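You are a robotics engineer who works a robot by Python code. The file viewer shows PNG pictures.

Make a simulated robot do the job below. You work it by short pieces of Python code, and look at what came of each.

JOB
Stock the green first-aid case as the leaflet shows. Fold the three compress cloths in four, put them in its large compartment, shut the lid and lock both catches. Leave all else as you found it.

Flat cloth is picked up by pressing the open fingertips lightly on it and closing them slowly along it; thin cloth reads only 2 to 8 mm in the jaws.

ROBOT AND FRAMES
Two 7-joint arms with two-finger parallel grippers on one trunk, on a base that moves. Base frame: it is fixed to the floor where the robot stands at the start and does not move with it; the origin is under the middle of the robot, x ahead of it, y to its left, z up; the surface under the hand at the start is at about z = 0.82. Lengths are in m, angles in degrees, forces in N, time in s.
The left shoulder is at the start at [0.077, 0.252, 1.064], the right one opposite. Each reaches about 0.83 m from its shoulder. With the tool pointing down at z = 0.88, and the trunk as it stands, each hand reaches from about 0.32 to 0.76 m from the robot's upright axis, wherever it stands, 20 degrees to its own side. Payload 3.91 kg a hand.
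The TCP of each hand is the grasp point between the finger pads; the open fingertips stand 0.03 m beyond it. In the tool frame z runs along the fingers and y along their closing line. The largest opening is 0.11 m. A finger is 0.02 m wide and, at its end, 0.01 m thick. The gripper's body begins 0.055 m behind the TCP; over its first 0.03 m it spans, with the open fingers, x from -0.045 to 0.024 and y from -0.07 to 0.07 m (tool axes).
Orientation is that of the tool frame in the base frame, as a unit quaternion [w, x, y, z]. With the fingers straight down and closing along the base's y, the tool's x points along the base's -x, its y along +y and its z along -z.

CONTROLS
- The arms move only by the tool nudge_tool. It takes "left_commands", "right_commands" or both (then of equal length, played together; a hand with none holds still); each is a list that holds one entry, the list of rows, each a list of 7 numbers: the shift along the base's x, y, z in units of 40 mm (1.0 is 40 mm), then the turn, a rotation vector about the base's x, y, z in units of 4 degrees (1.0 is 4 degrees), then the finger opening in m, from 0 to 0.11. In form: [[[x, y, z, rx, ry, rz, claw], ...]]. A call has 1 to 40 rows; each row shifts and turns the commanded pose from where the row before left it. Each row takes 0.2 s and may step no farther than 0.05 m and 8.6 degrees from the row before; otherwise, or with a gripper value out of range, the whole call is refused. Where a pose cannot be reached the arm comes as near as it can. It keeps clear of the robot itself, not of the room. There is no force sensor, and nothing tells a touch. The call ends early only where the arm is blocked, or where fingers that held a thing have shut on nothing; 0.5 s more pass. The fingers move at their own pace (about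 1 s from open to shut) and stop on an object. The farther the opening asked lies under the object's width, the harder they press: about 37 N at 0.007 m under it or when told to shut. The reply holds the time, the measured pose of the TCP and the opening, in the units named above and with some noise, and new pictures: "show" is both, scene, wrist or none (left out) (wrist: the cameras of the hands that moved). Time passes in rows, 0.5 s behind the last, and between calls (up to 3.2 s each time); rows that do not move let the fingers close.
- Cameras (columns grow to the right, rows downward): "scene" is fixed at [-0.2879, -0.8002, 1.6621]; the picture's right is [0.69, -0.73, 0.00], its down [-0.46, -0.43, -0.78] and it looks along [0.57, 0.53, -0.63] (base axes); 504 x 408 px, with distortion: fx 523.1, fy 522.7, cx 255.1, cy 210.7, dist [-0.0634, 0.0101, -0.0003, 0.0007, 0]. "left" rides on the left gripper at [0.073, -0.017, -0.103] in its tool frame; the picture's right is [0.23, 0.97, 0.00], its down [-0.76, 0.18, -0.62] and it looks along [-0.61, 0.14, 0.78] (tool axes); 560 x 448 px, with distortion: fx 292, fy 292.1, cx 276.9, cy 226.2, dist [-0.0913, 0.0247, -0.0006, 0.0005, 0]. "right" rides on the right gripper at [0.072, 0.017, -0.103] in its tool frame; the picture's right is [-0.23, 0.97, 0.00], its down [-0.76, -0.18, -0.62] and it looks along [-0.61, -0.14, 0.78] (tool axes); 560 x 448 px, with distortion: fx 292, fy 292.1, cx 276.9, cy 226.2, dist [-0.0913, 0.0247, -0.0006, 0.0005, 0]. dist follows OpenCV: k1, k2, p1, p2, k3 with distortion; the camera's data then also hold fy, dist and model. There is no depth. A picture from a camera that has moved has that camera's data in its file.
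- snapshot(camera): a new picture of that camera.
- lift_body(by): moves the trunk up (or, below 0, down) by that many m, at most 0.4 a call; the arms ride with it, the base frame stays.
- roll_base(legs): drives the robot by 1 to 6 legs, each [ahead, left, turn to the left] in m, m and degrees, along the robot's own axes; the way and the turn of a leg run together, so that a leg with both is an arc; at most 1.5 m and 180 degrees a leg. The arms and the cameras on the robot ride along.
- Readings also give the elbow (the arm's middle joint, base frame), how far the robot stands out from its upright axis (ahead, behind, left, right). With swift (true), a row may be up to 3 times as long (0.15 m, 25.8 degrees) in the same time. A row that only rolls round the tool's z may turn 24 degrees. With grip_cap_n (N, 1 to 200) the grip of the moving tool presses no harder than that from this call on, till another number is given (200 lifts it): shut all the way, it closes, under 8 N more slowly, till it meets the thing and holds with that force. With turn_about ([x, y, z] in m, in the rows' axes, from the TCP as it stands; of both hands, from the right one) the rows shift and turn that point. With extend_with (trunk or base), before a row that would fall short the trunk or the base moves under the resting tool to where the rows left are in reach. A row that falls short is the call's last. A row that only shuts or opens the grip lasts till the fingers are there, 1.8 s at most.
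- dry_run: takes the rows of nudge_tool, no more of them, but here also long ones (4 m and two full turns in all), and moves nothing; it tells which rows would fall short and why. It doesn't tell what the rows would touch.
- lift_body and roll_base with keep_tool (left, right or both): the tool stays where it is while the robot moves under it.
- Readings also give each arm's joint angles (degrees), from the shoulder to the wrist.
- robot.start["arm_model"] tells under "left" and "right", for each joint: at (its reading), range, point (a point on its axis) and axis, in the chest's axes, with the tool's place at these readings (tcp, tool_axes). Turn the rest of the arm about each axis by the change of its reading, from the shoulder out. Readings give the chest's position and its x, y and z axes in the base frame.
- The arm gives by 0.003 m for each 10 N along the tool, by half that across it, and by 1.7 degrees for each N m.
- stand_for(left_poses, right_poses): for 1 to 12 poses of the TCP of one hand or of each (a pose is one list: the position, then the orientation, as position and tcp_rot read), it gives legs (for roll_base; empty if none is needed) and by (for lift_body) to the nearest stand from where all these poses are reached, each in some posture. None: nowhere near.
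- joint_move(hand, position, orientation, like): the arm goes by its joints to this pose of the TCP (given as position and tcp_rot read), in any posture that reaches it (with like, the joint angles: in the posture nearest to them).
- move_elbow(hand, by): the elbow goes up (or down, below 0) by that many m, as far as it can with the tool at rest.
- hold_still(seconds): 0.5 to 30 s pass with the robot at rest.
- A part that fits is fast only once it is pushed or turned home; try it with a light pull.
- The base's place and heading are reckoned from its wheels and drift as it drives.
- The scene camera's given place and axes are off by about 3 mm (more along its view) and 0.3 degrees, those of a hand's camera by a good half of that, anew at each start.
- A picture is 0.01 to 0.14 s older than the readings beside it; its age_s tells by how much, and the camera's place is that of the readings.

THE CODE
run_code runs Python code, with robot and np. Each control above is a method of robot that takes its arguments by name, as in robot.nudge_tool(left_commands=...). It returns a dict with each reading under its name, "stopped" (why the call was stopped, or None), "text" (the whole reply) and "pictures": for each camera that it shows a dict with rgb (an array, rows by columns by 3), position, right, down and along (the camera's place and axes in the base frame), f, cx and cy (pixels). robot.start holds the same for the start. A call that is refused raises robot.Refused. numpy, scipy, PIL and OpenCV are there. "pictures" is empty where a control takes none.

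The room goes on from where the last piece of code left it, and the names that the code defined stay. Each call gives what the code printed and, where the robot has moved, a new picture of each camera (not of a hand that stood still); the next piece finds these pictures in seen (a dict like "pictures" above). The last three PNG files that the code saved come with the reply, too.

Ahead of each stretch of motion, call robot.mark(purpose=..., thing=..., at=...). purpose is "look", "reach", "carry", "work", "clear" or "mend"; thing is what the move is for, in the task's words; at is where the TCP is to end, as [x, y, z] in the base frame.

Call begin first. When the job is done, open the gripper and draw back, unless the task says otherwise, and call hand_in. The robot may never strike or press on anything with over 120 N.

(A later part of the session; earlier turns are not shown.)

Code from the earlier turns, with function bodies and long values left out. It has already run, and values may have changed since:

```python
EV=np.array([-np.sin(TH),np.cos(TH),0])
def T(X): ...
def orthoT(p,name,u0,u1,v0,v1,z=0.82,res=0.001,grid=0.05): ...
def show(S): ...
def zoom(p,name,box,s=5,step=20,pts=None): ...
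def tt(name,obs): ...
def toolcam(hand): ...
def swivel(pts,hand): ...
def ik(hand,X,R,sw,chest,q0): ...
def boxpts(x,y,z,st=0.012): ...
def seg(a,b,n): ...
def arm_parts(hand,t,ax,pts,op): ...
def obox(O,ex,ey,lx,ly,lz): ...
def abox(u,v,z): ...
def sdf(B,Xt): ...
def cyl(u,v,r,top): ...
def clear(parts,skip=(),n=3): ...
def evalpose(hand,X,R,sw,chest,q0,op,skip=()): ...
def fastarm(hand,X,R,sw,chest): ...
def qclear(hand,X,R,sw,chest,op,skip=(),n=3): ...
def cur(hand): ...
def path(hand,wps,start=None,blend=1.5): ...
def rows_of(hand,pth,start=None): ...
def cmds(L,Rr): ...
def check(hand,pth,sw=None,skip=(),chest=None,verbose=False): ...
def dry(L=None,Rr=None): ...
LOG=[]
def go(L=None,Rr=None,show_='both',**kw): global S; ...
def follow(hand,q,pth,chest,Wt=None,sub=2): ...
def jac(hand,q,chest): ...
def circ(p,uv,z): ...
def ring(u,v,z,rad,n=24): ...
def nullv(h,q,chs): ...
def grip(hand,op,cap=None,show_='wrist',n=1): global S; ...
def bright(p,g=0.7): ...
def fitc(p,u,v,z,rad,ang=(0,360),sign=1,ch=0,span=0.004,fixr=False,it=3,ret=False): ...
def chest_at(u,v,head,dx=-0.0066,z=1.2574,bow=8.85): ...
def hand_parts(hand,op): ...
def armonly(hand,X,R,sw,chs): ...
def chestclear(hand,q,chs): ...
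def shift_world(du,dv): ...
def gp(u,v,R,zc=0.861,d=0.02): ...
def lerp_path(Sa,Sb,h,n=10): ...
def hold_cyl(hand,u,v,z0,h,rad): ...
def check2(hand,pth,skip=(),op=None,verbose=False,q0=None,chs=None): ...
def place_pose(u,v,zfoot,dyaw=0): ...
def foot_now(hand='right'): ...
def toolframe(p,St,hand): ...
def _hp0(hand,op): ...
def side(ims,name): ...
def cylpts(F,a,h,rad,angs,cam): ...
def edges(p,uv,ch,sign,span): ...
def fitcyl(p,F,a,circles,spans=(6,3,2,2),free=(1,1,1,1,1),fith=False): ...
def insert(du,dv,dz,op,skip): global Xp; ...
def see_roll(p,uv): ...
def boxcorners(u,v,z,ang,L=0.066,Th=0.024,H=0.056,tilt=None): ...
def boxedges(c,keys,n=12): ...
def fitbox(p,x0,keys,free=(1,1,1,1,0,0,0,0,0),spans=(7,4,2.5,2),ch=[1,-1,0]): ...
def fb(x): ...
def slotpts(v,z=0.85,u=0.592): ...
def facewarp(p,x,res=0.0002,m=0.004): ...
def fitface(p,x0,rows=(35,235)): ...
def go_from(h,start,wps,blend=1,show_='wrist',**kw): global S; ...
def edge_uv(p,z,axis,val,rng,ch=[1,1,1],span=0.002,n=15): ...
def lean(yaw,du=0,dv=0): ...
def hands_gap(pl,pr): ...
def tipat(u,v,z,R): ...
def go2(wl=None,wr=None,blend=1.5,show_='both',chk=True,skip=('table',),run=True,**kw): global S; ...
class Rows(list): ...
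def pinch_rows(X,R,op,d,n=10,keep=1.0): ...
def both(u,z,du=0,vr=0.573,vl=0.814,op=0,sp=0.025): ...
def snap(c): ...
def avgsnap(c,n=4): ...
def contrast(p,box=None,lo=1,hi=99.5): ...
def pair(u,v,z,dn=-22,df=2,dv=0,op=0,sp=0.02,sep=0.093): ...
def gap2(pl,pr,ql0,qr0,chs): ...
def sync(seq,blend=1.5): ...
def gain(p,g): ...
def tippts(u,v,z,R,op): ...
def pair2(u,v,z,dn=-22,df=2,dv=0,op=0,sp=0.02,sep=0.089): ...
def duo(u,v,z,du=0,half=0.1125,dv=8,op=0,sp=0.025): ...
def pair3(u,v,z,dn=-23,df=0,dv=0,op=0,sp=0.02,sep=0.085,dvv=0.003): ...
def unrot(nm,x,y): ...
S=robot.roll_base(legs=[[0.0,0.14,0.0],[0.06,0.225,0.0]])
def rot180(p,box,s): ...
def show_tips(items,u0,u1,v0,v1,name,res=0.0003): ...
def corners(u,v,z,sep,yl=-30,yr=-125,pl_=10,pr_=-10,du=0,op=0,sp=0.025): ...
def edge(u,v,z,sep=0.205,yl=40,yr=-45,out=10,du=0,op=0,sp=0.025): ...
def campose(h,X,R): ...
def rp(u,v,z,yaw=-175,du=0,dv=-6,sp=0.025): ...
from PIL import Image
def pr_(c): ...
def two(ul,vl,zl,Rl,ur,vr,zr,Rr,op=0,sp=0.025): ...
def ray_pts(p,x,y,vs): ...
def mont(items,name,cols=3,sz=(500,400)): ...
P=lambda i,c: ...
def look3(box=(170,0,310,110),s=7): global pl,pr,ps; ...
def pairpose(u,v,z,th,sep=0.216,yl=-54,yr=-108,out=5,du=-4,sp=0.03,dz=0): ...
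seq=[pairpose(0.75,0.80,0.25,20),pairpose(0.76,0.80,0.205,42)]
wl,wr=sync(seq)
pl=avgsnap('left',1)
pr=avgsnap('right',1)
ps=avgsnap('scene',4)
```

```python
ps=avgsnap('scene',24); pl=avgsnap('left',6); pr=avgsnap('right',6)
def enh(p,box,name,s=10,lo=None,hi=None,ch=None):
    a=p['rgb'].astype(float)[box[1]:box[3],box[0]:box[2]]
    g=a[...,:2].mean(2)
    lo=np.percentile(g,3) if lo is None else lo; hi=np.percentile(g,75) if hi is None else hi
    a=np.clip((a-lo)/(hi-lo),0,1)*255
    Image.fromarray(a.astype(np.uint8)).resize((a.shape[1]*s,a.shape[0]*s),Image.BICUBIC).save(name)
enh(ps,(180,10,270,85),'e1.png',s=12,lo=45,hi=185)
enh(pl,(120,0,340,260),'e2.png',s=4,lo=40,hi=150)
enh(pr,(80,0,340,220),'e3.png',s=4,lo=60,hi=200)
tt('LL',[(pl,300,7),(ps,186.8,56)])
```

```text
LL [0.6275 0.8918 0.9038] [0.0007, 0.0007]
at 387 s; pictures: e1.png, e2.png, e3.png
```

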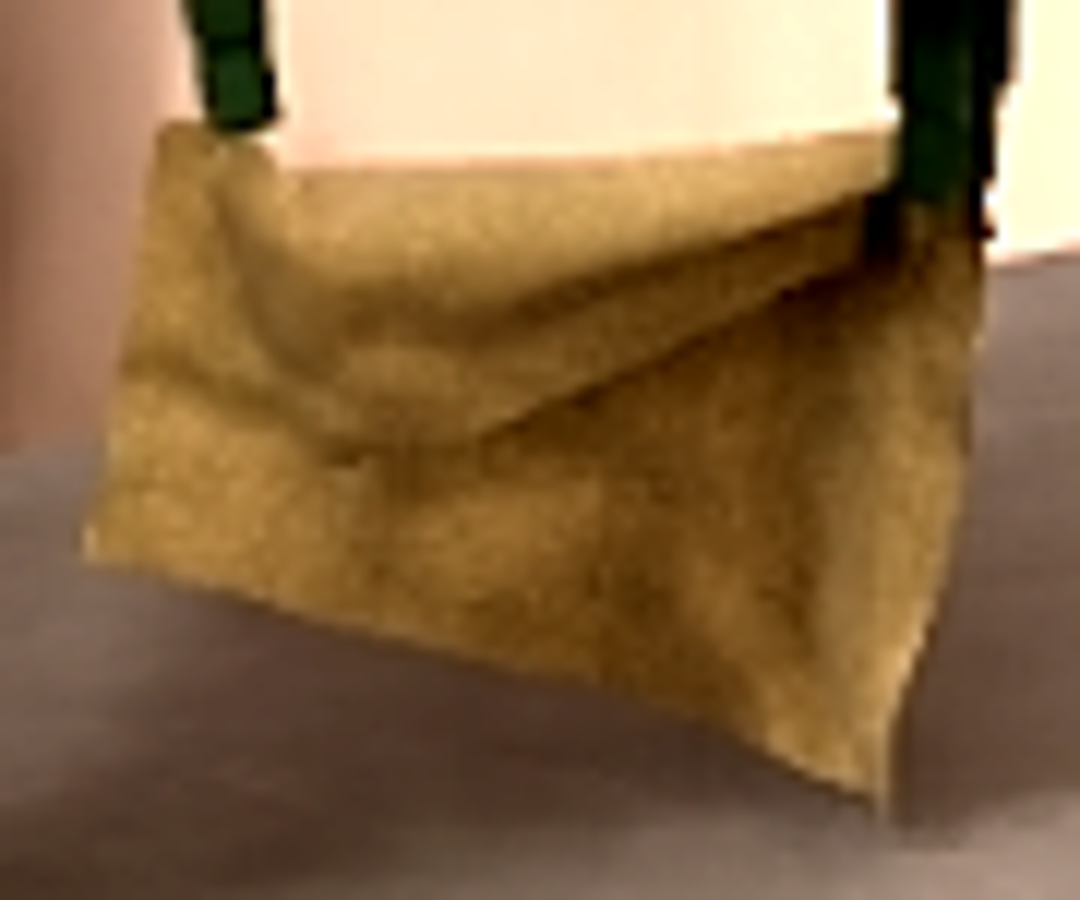

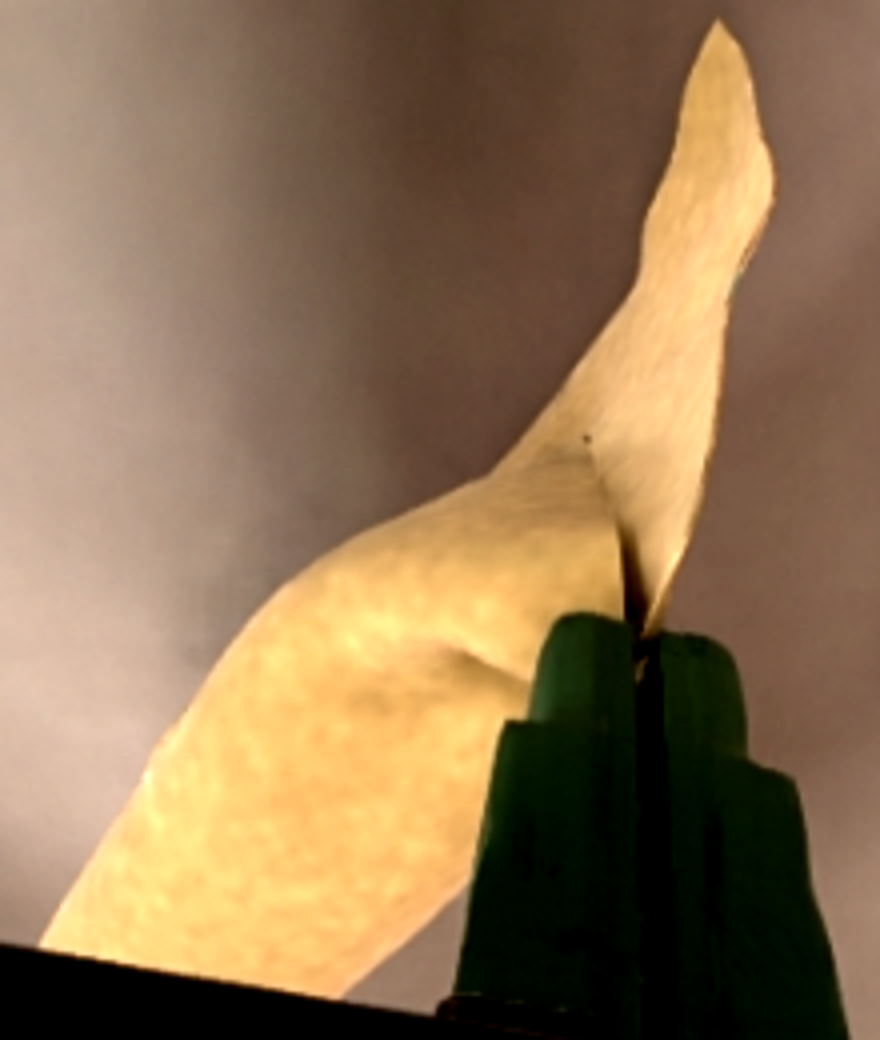

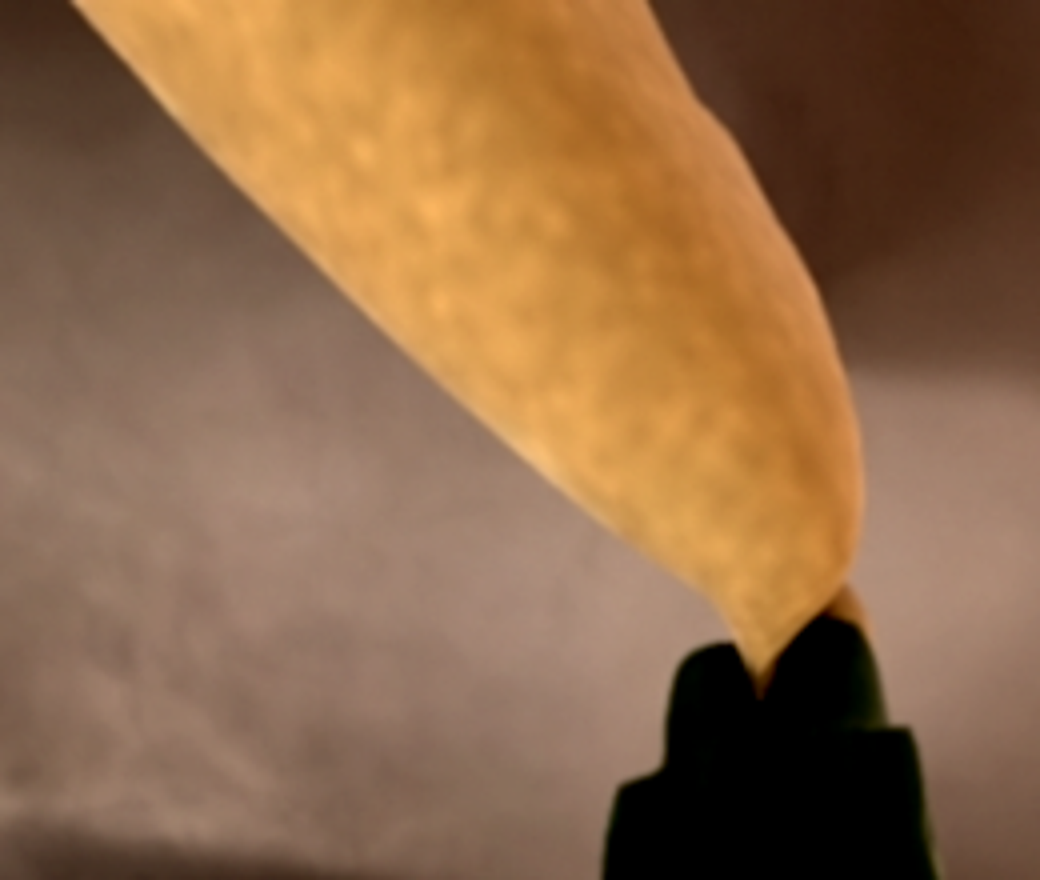

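```python
print([np.round(q,3).tolist() for q in ray_pts(ps,253.2,76.5,[0.64,0.66,0.68,0.70,0.72,0.74])])
for h in ('left','right'):
    X,R=cur(h)[:2]; print(h,np.round(T(X+R.apply([0,0,0.03])),4))
orthoT(gain(LOG[103]['pictures']['left'],1.3),'o1.png',0.60,0.90,0.64,1.10,z=0.823,res=0.0005,grid=0.05)
orthoT(gain(LOG[103]['pictures']['scene'],1.3),'o2.png',0.60,0.90,0.64,1.10,z=0.823,res=0.0005,grid=0.05)
for i in (101,102):
    e=LOG[i]
    from scipy.spatial.transform import Rotation as Rot
    for h in ('left','right'):
        q=e[h+'_tcp_rot']; R=Rot.from_quat([q[1],q[2],q[3],q[0]]); print(i,h,np.round(T(np.array(e[h+'_position'])+R.apply([0,0,0.03])),4))
```

```text
[[0.771, 0.64, 0.893], [0.781, 0.66, 0.883], [0.792, 0.68, 0.872], [0.803, 0.7, 0.862], [0.813, 0.72, 0.852], [0.824, 0.74, 0.841]]
left [0.6875 0.8802 1.0248]
right [0.8327 0.7201 1.0327]
101 left [0.8925 1.0316 1.0613]
101 right [0.8887 0.7015 1.0667]
102 left [0.6771 1.0311 0.8332]
102 right [0.6732 0.7013 0.8392]
at 387 s; pictures: o1.png, o2.png
```

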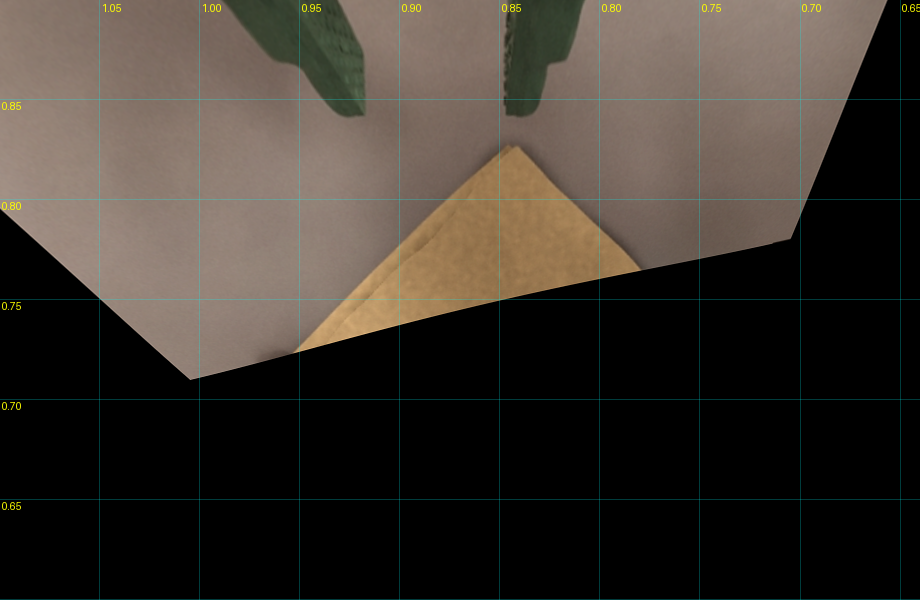

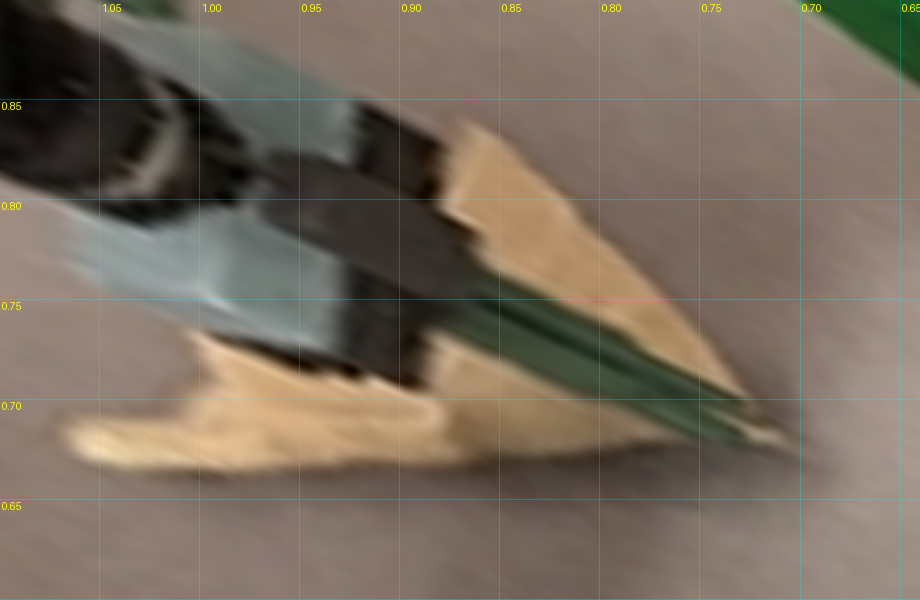

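```python
for i in range(66,97):
    e=LOG[i]; b=e['robot x, y, heading']
    out=[]
    for h in ('left','right'):
        q=e[h+'_tcp_rot']; R=Rot.from_quat([q[1],q[2],q[3],q[0]]); tip=T(np.array(e[h+'_position'])+R.apply([0,0,0.03]))
        x=T(R.apply([1,0,0]))-T(np.zeros(3))
        out.append((np.round(tip,3).tolist(),int(round(np.degrees(np.arctan2(-x[1],-x[0])))),round(e[h+'_opening'],4)))
    print(i,round(e['time'],1),np.round(T(np.array([b[0],b[1],0]))[:2],3),out)
```

```text
66 168.0 [0.179 0.723] [([0.59, 1.05, 1.0], 150, 0.0568), ([0.496, 0.711, 0.833], -90, 0.0)]
67 172.8 [0.179 0.723] [([0.603, 0.696, 0.822], -180, 0.0559), ([0.508, 0.695, 0.828], 0, 0.0561)]
68 173.2 [0.179 0.723] [([0.603, 0.695, 0.821], -180, 0.0559), ([0.508, 0.695, 0.828], 0, 0.0561)]
69 177.2 [0.179 0.723] [([0.602, 0.694, 0.822], 180, 0.0068), ([0.509, 0.695, 0.828], -1, 0.0026)]
70 178.7 [0.179 0.723] [([0.602, 0.695, 0.86], 180, 0.0055), ([0.509, 0.695, 0.866], 0, 0.0026)]
71 180.1 [0.179 0.723] [([0.602, 0.695, 0.916], 180, 0.0055), ([0.508, 0.695, 0.921], 0, 0.0026)]
72 182.3 [0.179 0.723] [([0.602, 0.695, 1.026], 180, 0.0053), ([0.509, 0.695, 1.03], 0, 0.0026)]
73 193.1 [0.285 0.423] [([0.702, 0.366, 0.841], -179, 0.0053), ([0.609, 0.366, 0.847], -3, 0.0026)]
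74 196.8 [0.285 0.423] [([0.692, 0.364, 0.962], -180, 0.0561), ([0.599, 0.363, 0.966], 0, 0.0557)]
75 198.9 [0.285 0.423] [([0.705, 0.466, 1.0], 170, 0.0561), ([0.58, 0.389, 0.84], 0, 0.0)]
76 199.7 [0.285 0.423] [([0.704, 0.466, 1.0], 170, 0.0561), ([0.579, 0.391, 0.832], 0, 0.0)]
77 201.9 [0.285 0.423] [([0.704, 0.466, 1.0], 170, 0.0561), ([0.58, 0.445, 0.832], 0, 0.0)]
78 204.9 [0.285 0.423] [([0.691, 0.375, 0.868], 162, 0.044), ([0.606, 0.407, 0.872], -19, 0.0442)]
79 212.8 [0.285 0.423] [([0.692, 0.384, 0.831], 162, 0.0077), ([0.609, 0.416, 0.839], -19, 0.0035)]
80 216.0 [0.285 0.423] [([0.699, 0.471, 1.021], 180, 0.0077), ([0.606, 0.466, 1.026], 0, 0.0035)]
81 221.3 [0.285 0.423] [([0.709, 0.426, 0.884], -180, 0.0029), ([0.617, 0.42, 0.887], -1, 0.0035)]
82 223.2 [0.285 0.423] [([0.71, 0.372, 0.843], -180, 0.0029), ([0.617, 0.366, 0.847], -3, 0.0035)]
83 231.3 [0.285 0.423] [([0.708, 0.386, 0.962], 180, 0.0561), ([0.603, 0.38, 0.965], 0, 0.0561)]
84 243.8 [0.274 0.934] [([0.642, 1.118, 0.882], 90, 0.0561), ([0.636, 0.886, 0.886], -90, 0.0561)]
85 245.6 [0.274 0.934] [([0.638, 1.113, 0.821], 90, 0.0561), ([0.632, 0.889, 0.827], -90, 0.0561)]
86 250.8 [0.274 0.934] [([0.638, 1.112, 0.821], 90, 0.0022), ([0.632, 0.889, 0.827], -90, 0.0022)]
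87 253.4 [0.274 0.934] [([0.568, 1.078, 0.957], 91, 0.0022), ([0.562, 0.853, 0.962], -90, 0.0022)]
88 257.6 [0.274 0.934] [([0.74, 1.077, 0.832], 91, 0.0022), ([0.734, 0.853, 0.838], -91, 0.0022)]
89 262.5 [0.274 0.934] [([0.748, 0.972, 0.876], -180, 0.0539), ([0.647, 0.964, 0.882], 0, 0.0543)]
90 264.0 [0.274 0.934] [([0.739, 0.971, 0.822], -180, 0.0572), ([0.643, 0.967, 0.878], 0, 0.0755)]
91 272.7 [0.274 0.934] [([0.739, 0.97, 0.822], -180, 0.0055), ([0.644, 0.967, 0.878], 0, 0.0755)]
92 283.6 [0.274 0.934] [([0.739, 0.97, 0.822], -180, 0.0055), ([0.653, 0.97, 0.83], 0, 0.0055)]
93 286.7 [0.274 0.934] [([0.69, 1.057, 0.977], 180, 0.0055), ([0.605, 1.054, 0.981], 0, 0.0029)]
94 295.9 [0.281 0.431] [([0.696, 0.377, 0.857], -180, 0.0055), ([0.61, 0.374, 0.861], -3, 0.0029)]
95 299.3 [0.281 0.431] [([0.698, 0.401, 0.971], 180, 0.051), ([0.592, 0.398, 0.975], 0, 0.051)]
96 308.8 [0.342 0.805] [([0.86, 0.912, 0.971], 15, 0.051), ([0.861, 0.726, 0.961], 0, 0.051)]
at 387 s; pictures: none, as the robot has not moved
```

```python
seq=[two(0.690,0.910,0.175,lean(-30,-5,5),0.745,0.712,0.208,lean(-58,-5,-5),sp=0.025),
     two(0.700,0.922,0.142,lean(-42,-6,5),0.705,0.717,0.198,lean(-52,-6,-5),sp=0.018),
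     two(0.740,0.922,0.113,lean(-42,-8,5),0.742,0.717,0.170,lean(-48,-8,-5),sp=0.022),
     two(0.787,0.922,0.075,lean(-40,-10,5),0.803,0.717,0.123,lean(-45,-10,-5),sp=0.024),
     two(0.822,0.922,0.036,lean(-38,-12,5),0.862,0.717,0.060,lean(-42,-12,-5),sp=0.024),
     two(0.836,0.922,0.016,lean(-36,-12,5),0.895,0.717,0.020,lean(-40,-12,-5),sp=0.016)]
wl,wr=sync(seq)
r=go2(wl,wr,run=False)
pL=path('left',wl); pR=path('right',wr)
print([round(float(np.linalg.norm((a[0]+a[1].apply([0,0,.03]))-(b[0]+b[1].apply([0,0,.03])))),3) for a,b in zip(pL,pR)])
```

```text
left rows 21 end sw 19 limit margins [57. 48. 30. 19. 56. 41. 30.] min clear [((0.307, 'body', 'wall'), 20), ((0.308, 'body', 'wall'), 19), ((0.312, 'body', 'wall'), 18)]
right rows 21 end sw 23 limit margins [51. 38. 27. 23. 68. 45. 93.] min clear [((0.053, 'shell', 'lid'), 20), ((0.054, 'shell', 'lid'), 19), ((0.058, 'shell', 'lid'), 18)]
hands gap (0.064, 'body', 'cam') at 2 end (0.064, 'body', 'cam')
every row is in reach
[0.214, 0.209, 0.206, 0.207, 0.209, 0.21, 0.213, 0.214, 0.215, 0.214, 0.214, 0.213, 0.213, 0.212, 0.211, 0.211, 0.211, 0.212, 0.212, 0.213, 0.214]
at 387 s; pictures: scene
```

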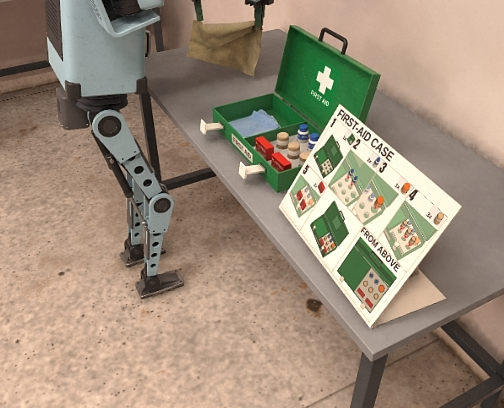

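```python
show(S)
seq=[two(0.690,0.916,0.175,lean(-30,-5,6),0.745,0.718,0.208,lean(-58,-5,-5),sp=0.025),
     two(0.700,0.936,0.142,lean(-42,-6,7),0.705,0.731,0.198,lean(-52,-6,-4),sp=0.018),
     two(0.740,0.937,0.113,lean(-42,-8,7),0.742,0.732,0.170,lean(-48,-8,-4),sp=0.022),
     two(0.787,0.937,0.075,lean(-40,-10,7),0.803,0.732,0.123,lean(-45,-10,-3),sp=0.024),
     two(0.822,0.937,0.036,lean(-38,-12,7),0.862,0.732,0.060,lean(-42,-12,-3),sp=0.024),
     two(0.836,0.937,0.016,lean(-36,-12,7),0.895,0.732,0.020,lean(-40,-12,-3),sp=0.016)]
wl,wr=sync(seq)
r=go2(wl,wr,run=False)
```

```text
t 386.1 stopped None | base uv [0.3422 0.8054] head 0.1 out [0.56, 0.28, 0.44, 0.43] chest [0.33   0.8063 1.2568]
  left [0.6842 0.8808 1.0546] ypr [-12.    6.4   0.2] open 0.0011 elb [0.653 1.182 1.323] [113.5, 26.9, -107.1, 123.2, -91.1, 73.8, -96.4]
  right [0.833  0.7167 1.0625] ypr [-65.8  -6.2   2.1] open 0.0024 elb [0.66  0.45  1.318] [112.4, 22.9, -110.2, 86.9, -72.5, 70.9, -55.2]
left rows 21 end sw 18 limit margins [57. 51. 30. 18. 56. 42. 27.] min clear [((0.307, 'body', 'wall'), 20), ((0.308, 'body', 'wall'), 19), ((0.312, 'body', 'wall'), 18)]
right rows 21 end sw 24 limit margins [51. 34. 27. 25. 68. 45. 95.] min clear [((0.071, 'shell', 'lid'), 20), ((0.072, 'shell', 'lid'), 19), ((0.074, 'shell', 'lid'), 18)]
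hands gap (0.062, 'body', 'cam') at 19 end (0.062, 'body', 'cam')
every row is in reach
at 387 s; pictures: scene
```

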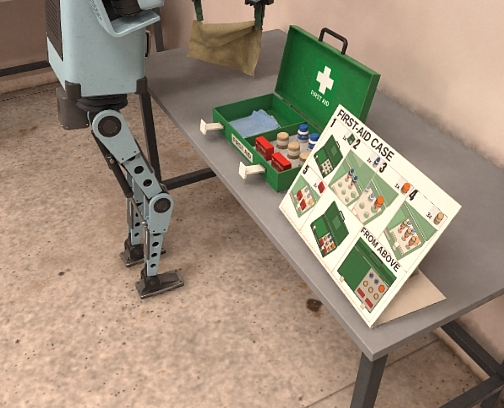

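```python
robot.mark(purpose='mend',thing='yellow compress cloth',at=[float(x) for x in wl[-1][0]])
r=go2(wl,wr)
pl=avgsnap('left',2); pr=avgsnap('right',2); ps=avgsnap('scene',4)
zoom(gain(ps,1.35),'z.png',(185,10,295,100),s=9,step=10)
```

```text
left rows 21 end sw 18 limit margins [57. 51. 30. 18. 56. 42. 27.] min clear [((0.307, 'body', 'wall'), 20), ((0.308, 'body', 'wall'), 19), ((0.312, 'body', 'wall'), 18)]
right rows 21 end sw 24 limit margins [51. 34. 27. 25. 68. 45. 95.] min clear [((0.071, 'shell', 'lid'), 20), ((0.072, 'shell', 'lid'), 19), ((0.074, 'shell', 'lid'), 18)]
hands gap (0.062, 'body', 'cam') at 19 end (0.062, 'body', 'cam')
left err mm [ 0.4 -0.3 -1.4] deg 0.34
right err mm [ 0.3 -0.4 -0.3] deg 0.32
t 391.4 stopped None | base uv [0.3422 0.8054] head 0.1 out [0.59, 0.28, 0.46, 0.37] chest [0.3295 0.8062 1.2572]
  left [0.8301 0.9403 0.8652] ypr [-36.   13.7   1.7] open 0.0011 elb [0.653 1.192 1.205] [92.0, 28.2, -116.6, 90.2, -107.8, 49.6, -144.3]
  right [0.8891 0.73   0.877 ] ypr [-40.4   7.1   9.8] open 0.0024 elb [0.677 0.513 1.211] [93.9, 11.5, -118.9, 68.8, -93.6, 51.9, -77.9]
at 391 s; pictures: scene, right, left, z.png
```

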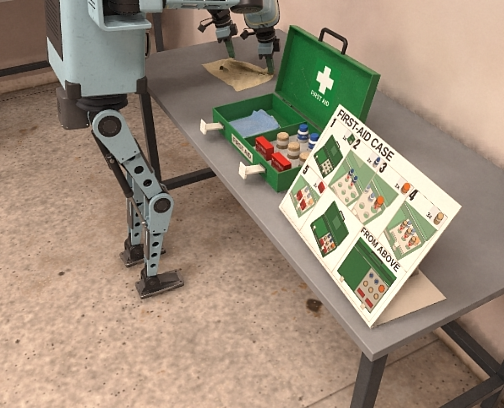

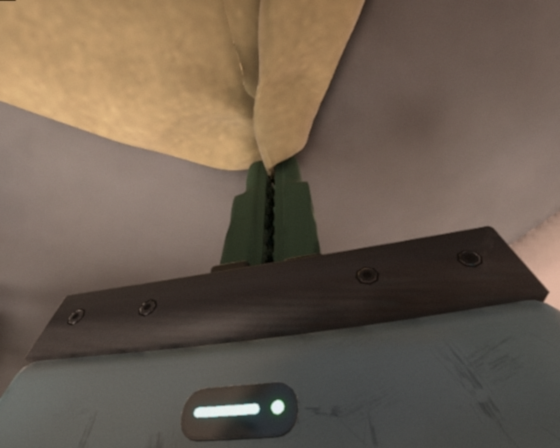

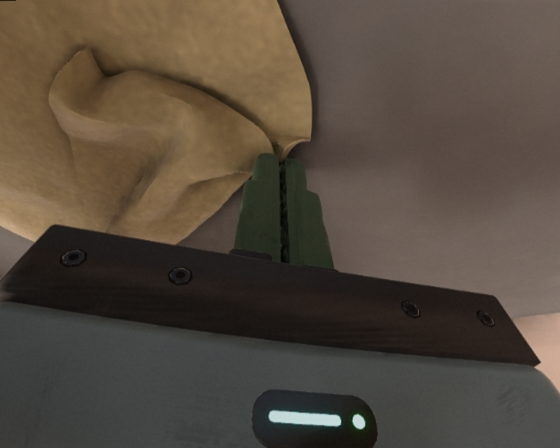

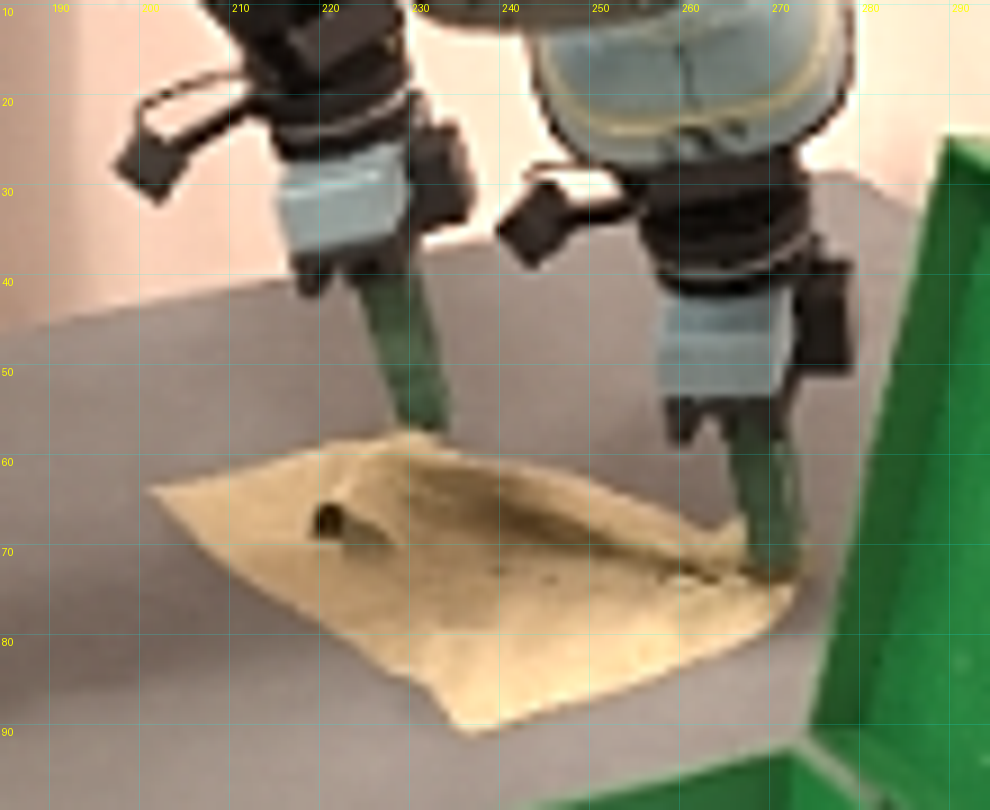

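```python
pl=avgsnap('left',8); pr=avgsnap('right',6)
enh(pl,(0,0,340,260),'e2.png',s=4,lo=35,hi=150)
enh(pr,(100,0,400,200),'e3.png',s=4,lo=60,hi=200)
orthoT(gain(ps,1.3),'o2.png',0.62,0.98,0.62,1.04,z=0.825,res=0.0005,grid=0.05)
tt('flap tip',[(pl,88,47),(ps,221,65.5)])
```

```text
flap tip [0.7569 0.8939 0.8365] [0.0078, 0.0078]
at 391 s; pictures: e2.png, e3.png, o2.png
```

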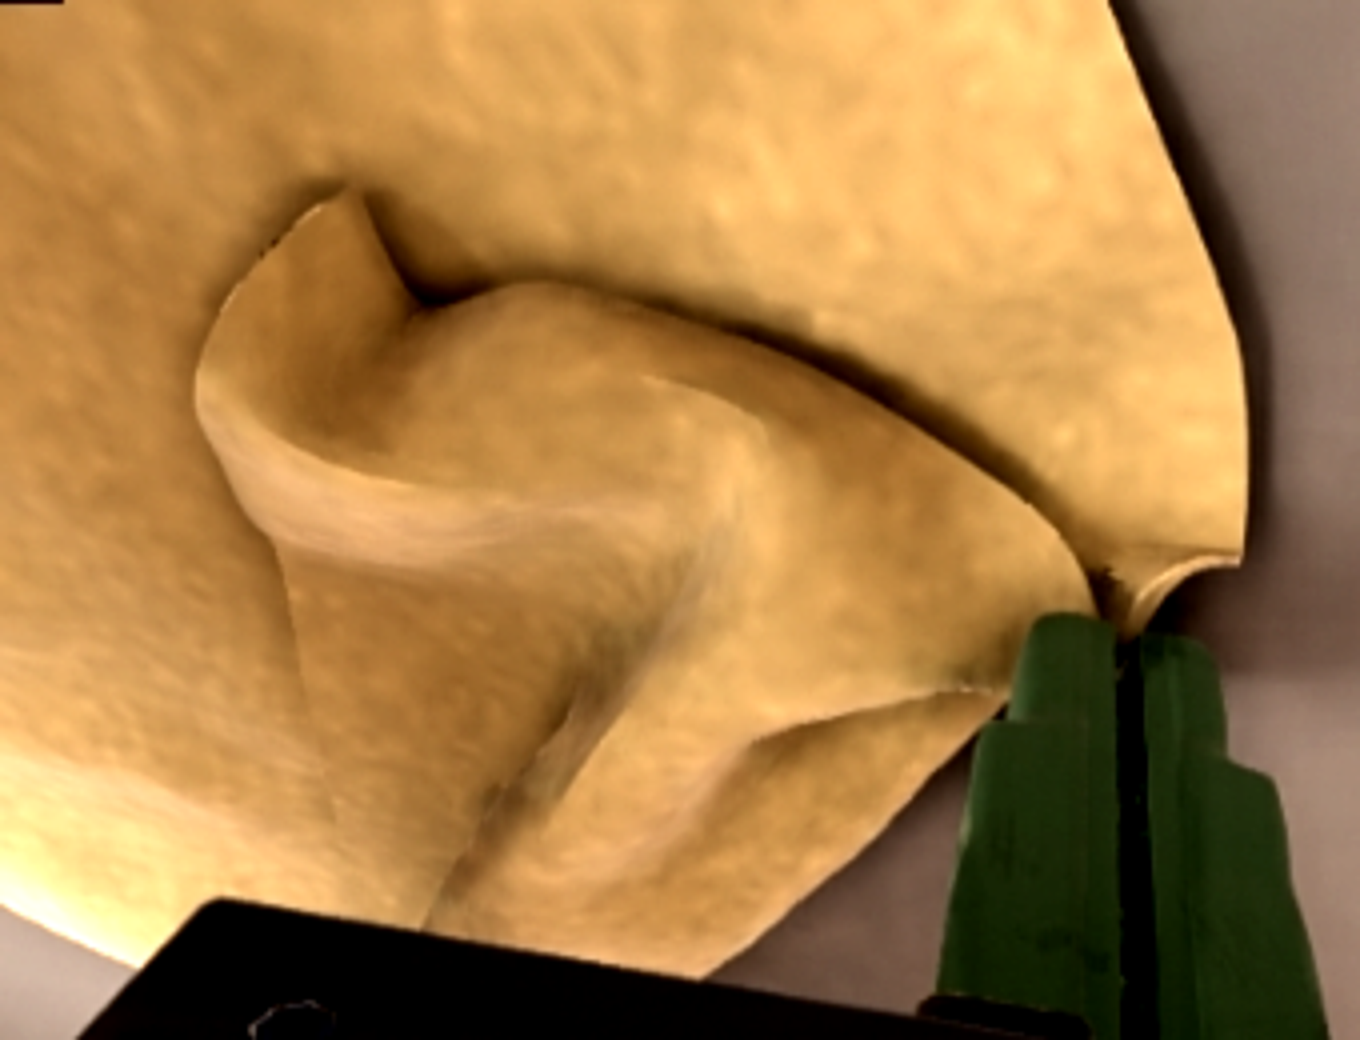

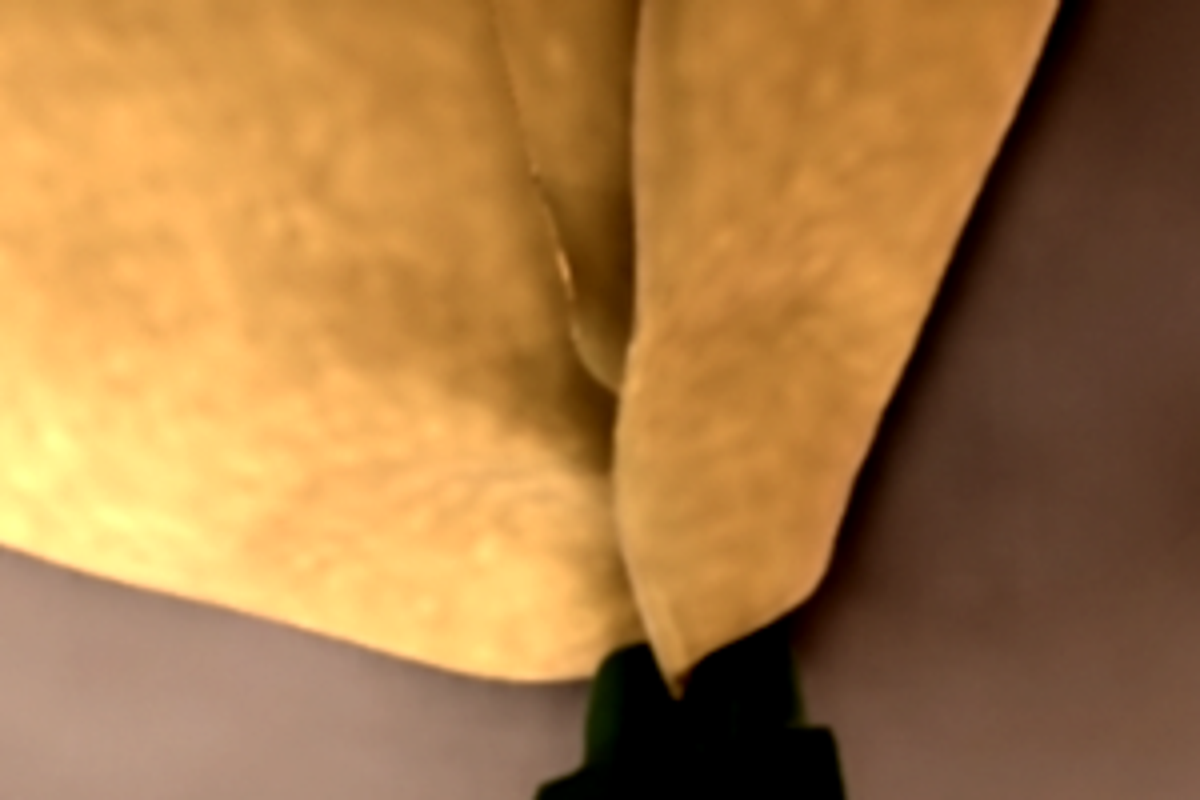

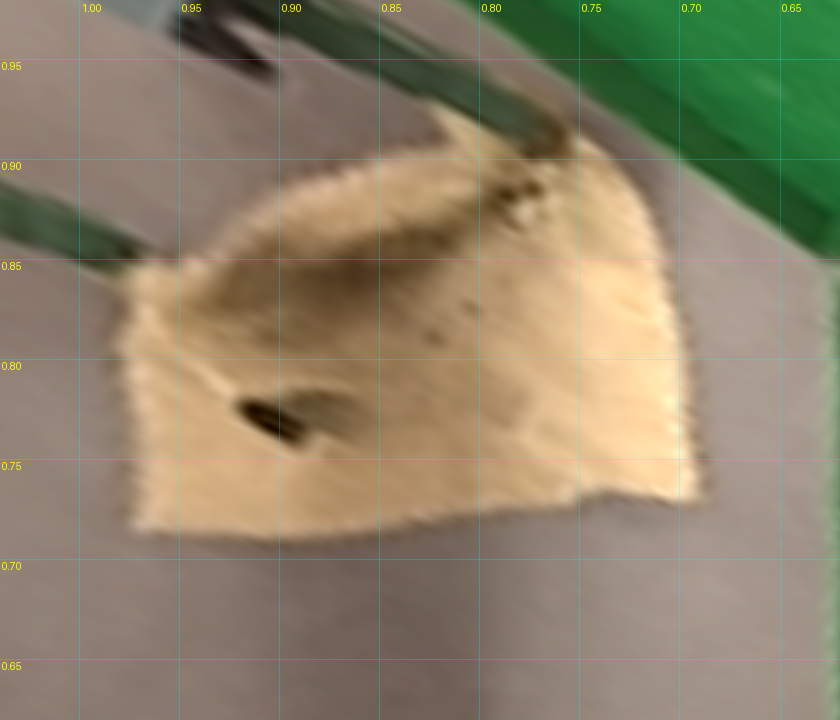

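```python
RLn=lean(-42,-6,7); RRn=lean(38,-6,-7)
a=two(0.836,0.937,0.016,lean(-36,-12,7),0.895,0.732,0.020,lean(-40,-12,-3),op=0.03,sp=0.02)
seq=[(a[0]+(2,),a[1]+(2,)),
     two(0.820,0.942,0.075,lean(-38,-10,7),0.865,0.728,0.080,lean(-22,-10,-4),op=0.044,sp=0.025),
     two(0.728,0.956,0.055,RLn,0.742,0.706,0.055,RRn,op=0.044,sp=0.025)]
wl,wr=sync(seq)
r=go2(wl,wr,run=False)
print([round(p[2],3) for p in path('left',wl)])
```

```text
left rows 15 end sw 18 limit margins [71. 52. 28. 29. 55. 59. 25.] min clear [((0.307, 'body', 'wall'), 0), ((0.307, 'body', 'wall'), 1), ((0.308, 'body', 'wall'), 2)]
right rows 15 end sw 26 limit margins [65. 35. 21. 35. 61. 60. 41.] min clear [((0.071, 'shell', 'lid'), 0), ((0.071, 'shell', 'lid'), 1), ((0.071, 'shell', 'lid'), 2)]
hands gap (0.062, 'body', 'cam') at 0 end (0.128, 'body', 'body')
every row is in reach
[0.005, 0.017, 0.029, 0.035, 0.04, 0.043, 0.044, 0.044, 0.044, 0.044, 0.044, 0.044, 0.044, 0.044, 0.044]
at 391 s; pictures: scene
```

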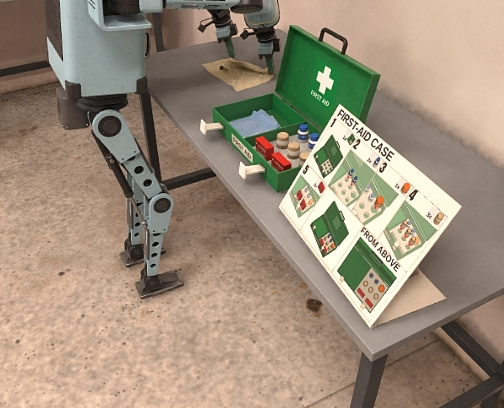

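```python
seq[0]=(a[0]+(3,),a[1]+(3,))
wl,wr=sync(seq)
robot.mark(purpose='reach',thing='yellow compress cloth, near corners',at=[float(x) for x in wl[-1][0]])
r=go2(wl,wr)
pl=avgsnap('left',4); pr=avgsnap('right',4); ps=avgsnap('scene',4)
orthoT(gain(pl,1.4),'o1.png',0.66,0.96,0.74,1.04,z=0.823,res=0.0003,grid=0.02)
orthoT(gain(pr,1.2),'o2.png',0.66,0.96,0.62,0.92,z=0.829,res=0.0003,grid=0.02)
```

```text
left rows 16 end sw 18 limit margins [71. 52. 28. 29. 55. 59. 25.] min clear [((0.307, 'body', 'wall'), 0), ((0.307, 'body', 'wall'), 1), ((0.307, 'body', 'wall'), 2)]
right rows 16 end sw 26 limit margins [65. 35. 21. 35. 61. 60. 41.] min clear [((0.071, 'shell', 'lid'), 0), ((0.071, 'shell', 'lid'), 1), ((0.071, 'shell', 'lid'), 2)]
hands gap (0.062, 'body', 'cam') at 0 end (0.128, 'body', 'body')
left err mm [-0.2 -0.2 -0.9] deg 0.2
right err mm [-0.6 -0.9 -0.6] deg 0.37
t 395.3 stopped None | base uv [0.3422 0.8054] head 0.1 out [0.45, 0.28, 0.51, 0.45] chest [0.3295 0.8064 1.2572]
  left [0.7246 0.9594 0.9052] ypr [-41.8   9.3  -1.1] open 0.0433 elb [0.627 1.244 1.236] [98.1, 38.6, -119.2, 114.7, -109.8, 55.7, -139.2]
  right [0.7382 0.7014 0.912 ] ypr [38.2  9.   1.7] open 0.0429 elb [0.658 0.431 1.273] [105.6, 25.7, -126.7, 109.3, -102.5, 48.8, -131.1]
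at 395 s; pictures: scene, right, left, o1.png, o2.png
```

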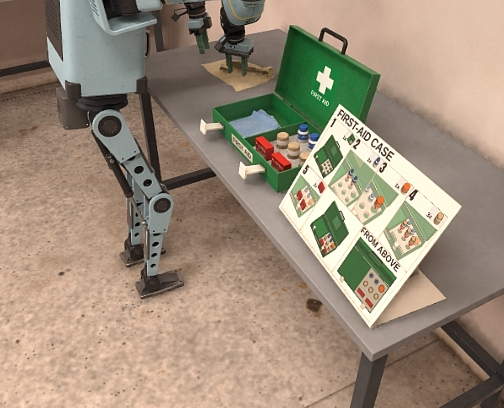

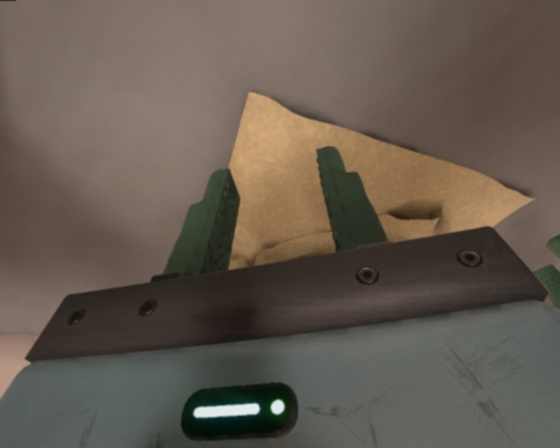

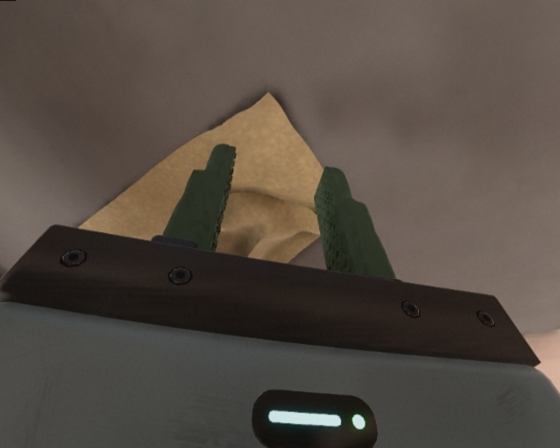

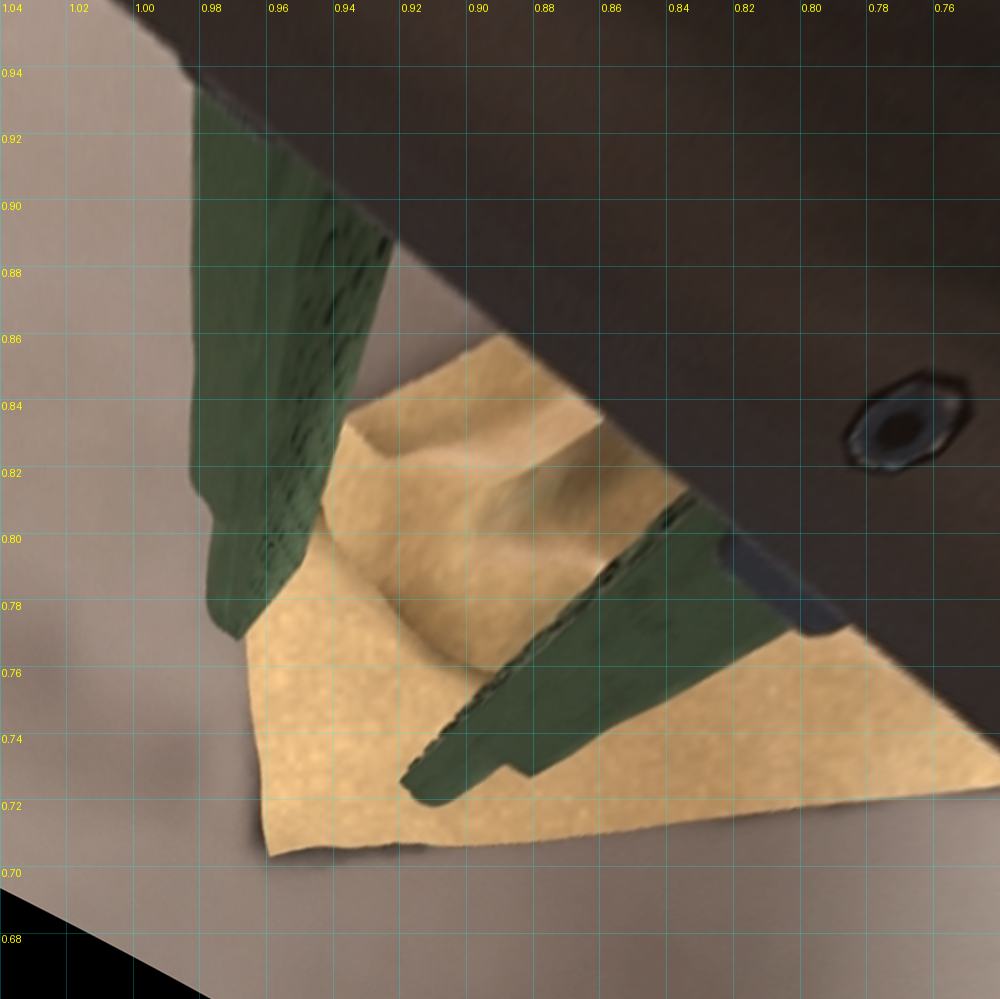

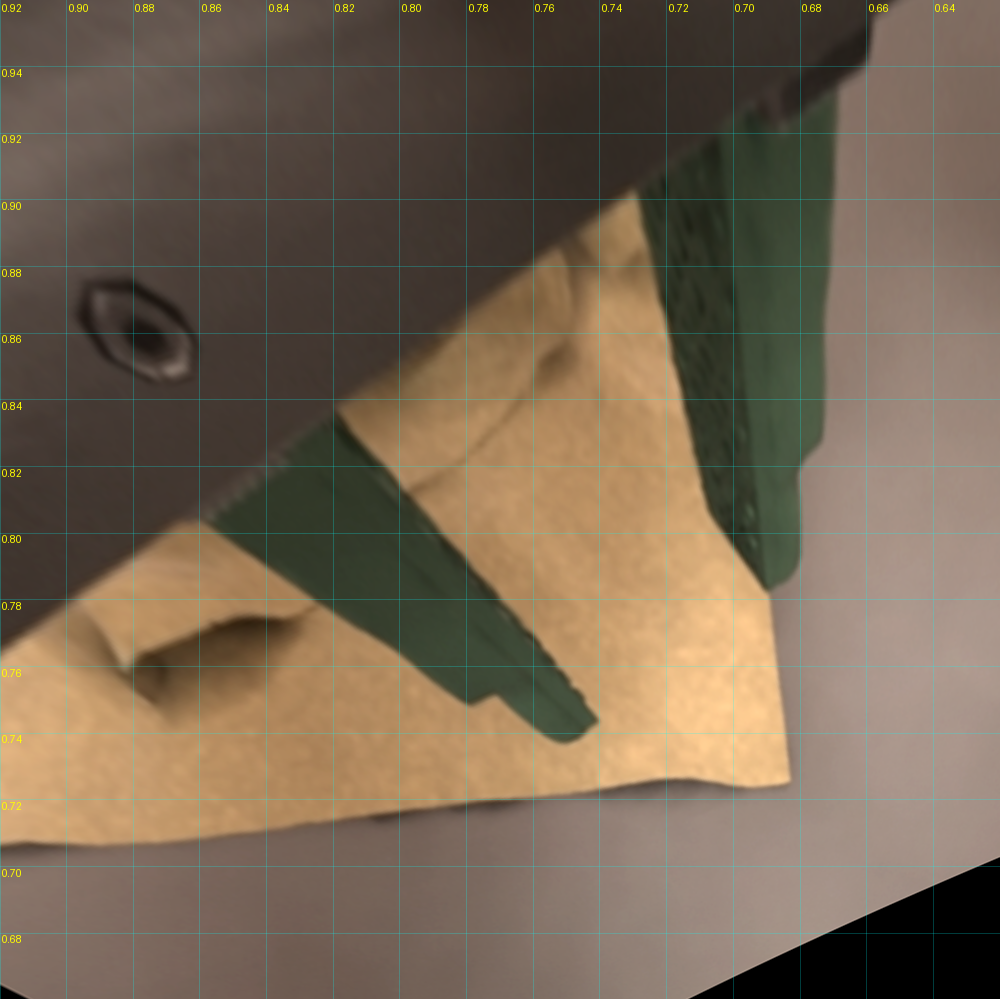

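```python
RLn=lean(-40,-5,5); RRn=lean(46,-5,-5)
seq=[two(0.7237,0.9416,0.018,RLn,0.7427,0.7034,0.018,RRn,op=0.040,sp=0.018),
     two(0.7237,0.9416,-0.0012,RLn,0.7427,0.7034,-0.0012,RRn,op=0.040,sp=0.009)]
wl,wr=sync(seq)
robot.mark(purpose='reach',thing='yellow compress cloth, near corners',at=[float(x) for x in wl[-1][0]])
r=go2(wl,wr,show_='wrist')
p1=r
r=go2(Rows(pinch_rows(wl[-1][0],RLn,0.040,EV,n=8,keep=0)[1:]),Rows(pinch_rows(wr[-1][0],RRn,0.040,EV,n=8,keep=0)[1:]),chk=False)
mont([(p1['left'],(130,60,430,300),'L open',1.5),(p1['right'],(130,60,430,300),'R open',1.25),(r['left'],(130,60,430,300),'L shut',1.5),(r['right'],(130,60,430,300),'R shut',1.25)],'m1.png',cols=2,sz=(600,480))
```

```text
left rows 6 end sw 18 limit margins [72. 56. 26. 30. 50. 59. 33.] min clear [((0.375, 'body', 'wallL'), 5), ((0.376, 'body', 'wallL'), 3), ((0.376, 'body', 'wallL'), 4)]
right rows 6 end sw 29 limit margins [65. 45. 17. 36. 59. 66. 33.] min clear [((0.087, 'shell', 'lid'), 5), ((0.088, 'shell', 'lid'), 4), ((0.089, 'shell', 'lid'), 3)]
hands gap (0.11, 'body', 'body') at 3 end (0.11, 'body', 'body')
left err mm [ 0.1 -0.3  0.3] deg 0.32
right err mm [-0.1 -0.5 -0.6] deg 0.23
t 396.7 stopped None | base uv [0.3422 0.8054] head 0.1 out [0.45, 0.28, 0.48, 0.43] chest [0.3295 0.8062 1.257 ]
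  left [0.7212 0.9439 0.8504] ypr [-40.1   7.2  -0.3] open 0.0403 elb [0.641 1.215 1.201] [91.5, 32.7, -120.4, 108.1, -114.3, 54.5, -134.6]
  right [0.74   0.7003 0.856 ] ypr [46.2  7.2 -0.1] open 0.04 elb [0.664 0.446 1.234] [98.5, 22.7, -128.0, 102.4, -105.8, 47.4, -139.5]
left err mm [ 0.  -1.7  0.6] deg 0.31
right err mm [ 0.3 -0.  -0.3] deg 0.32
t 405.1 stopped None | base uv [0.3422 0.8054] head 0.1 out [0.45, 0.28, 0.48, 0.43] chest [0.3297 0.8062 1.2569]
  left [0.7211 0.9425 0.8507] ypr [-39.8   7.2  -0.4] open 0.0013 elb [0.641 1.214 1.201] [91.4, 32.5, -120.3, 108.0, -114.3, 54.6, -134.3]
  right [0.7404 0.7007 0.8563] ypr [46.2  6.8 -0. ] open 0.002 elb [0.665 0.447 1.234] [98.6, 22.5, -127.9, 102.1, -105.3, 47.6, -139.9]
at 405 s; pictures: scene, right, left, m1.png
```

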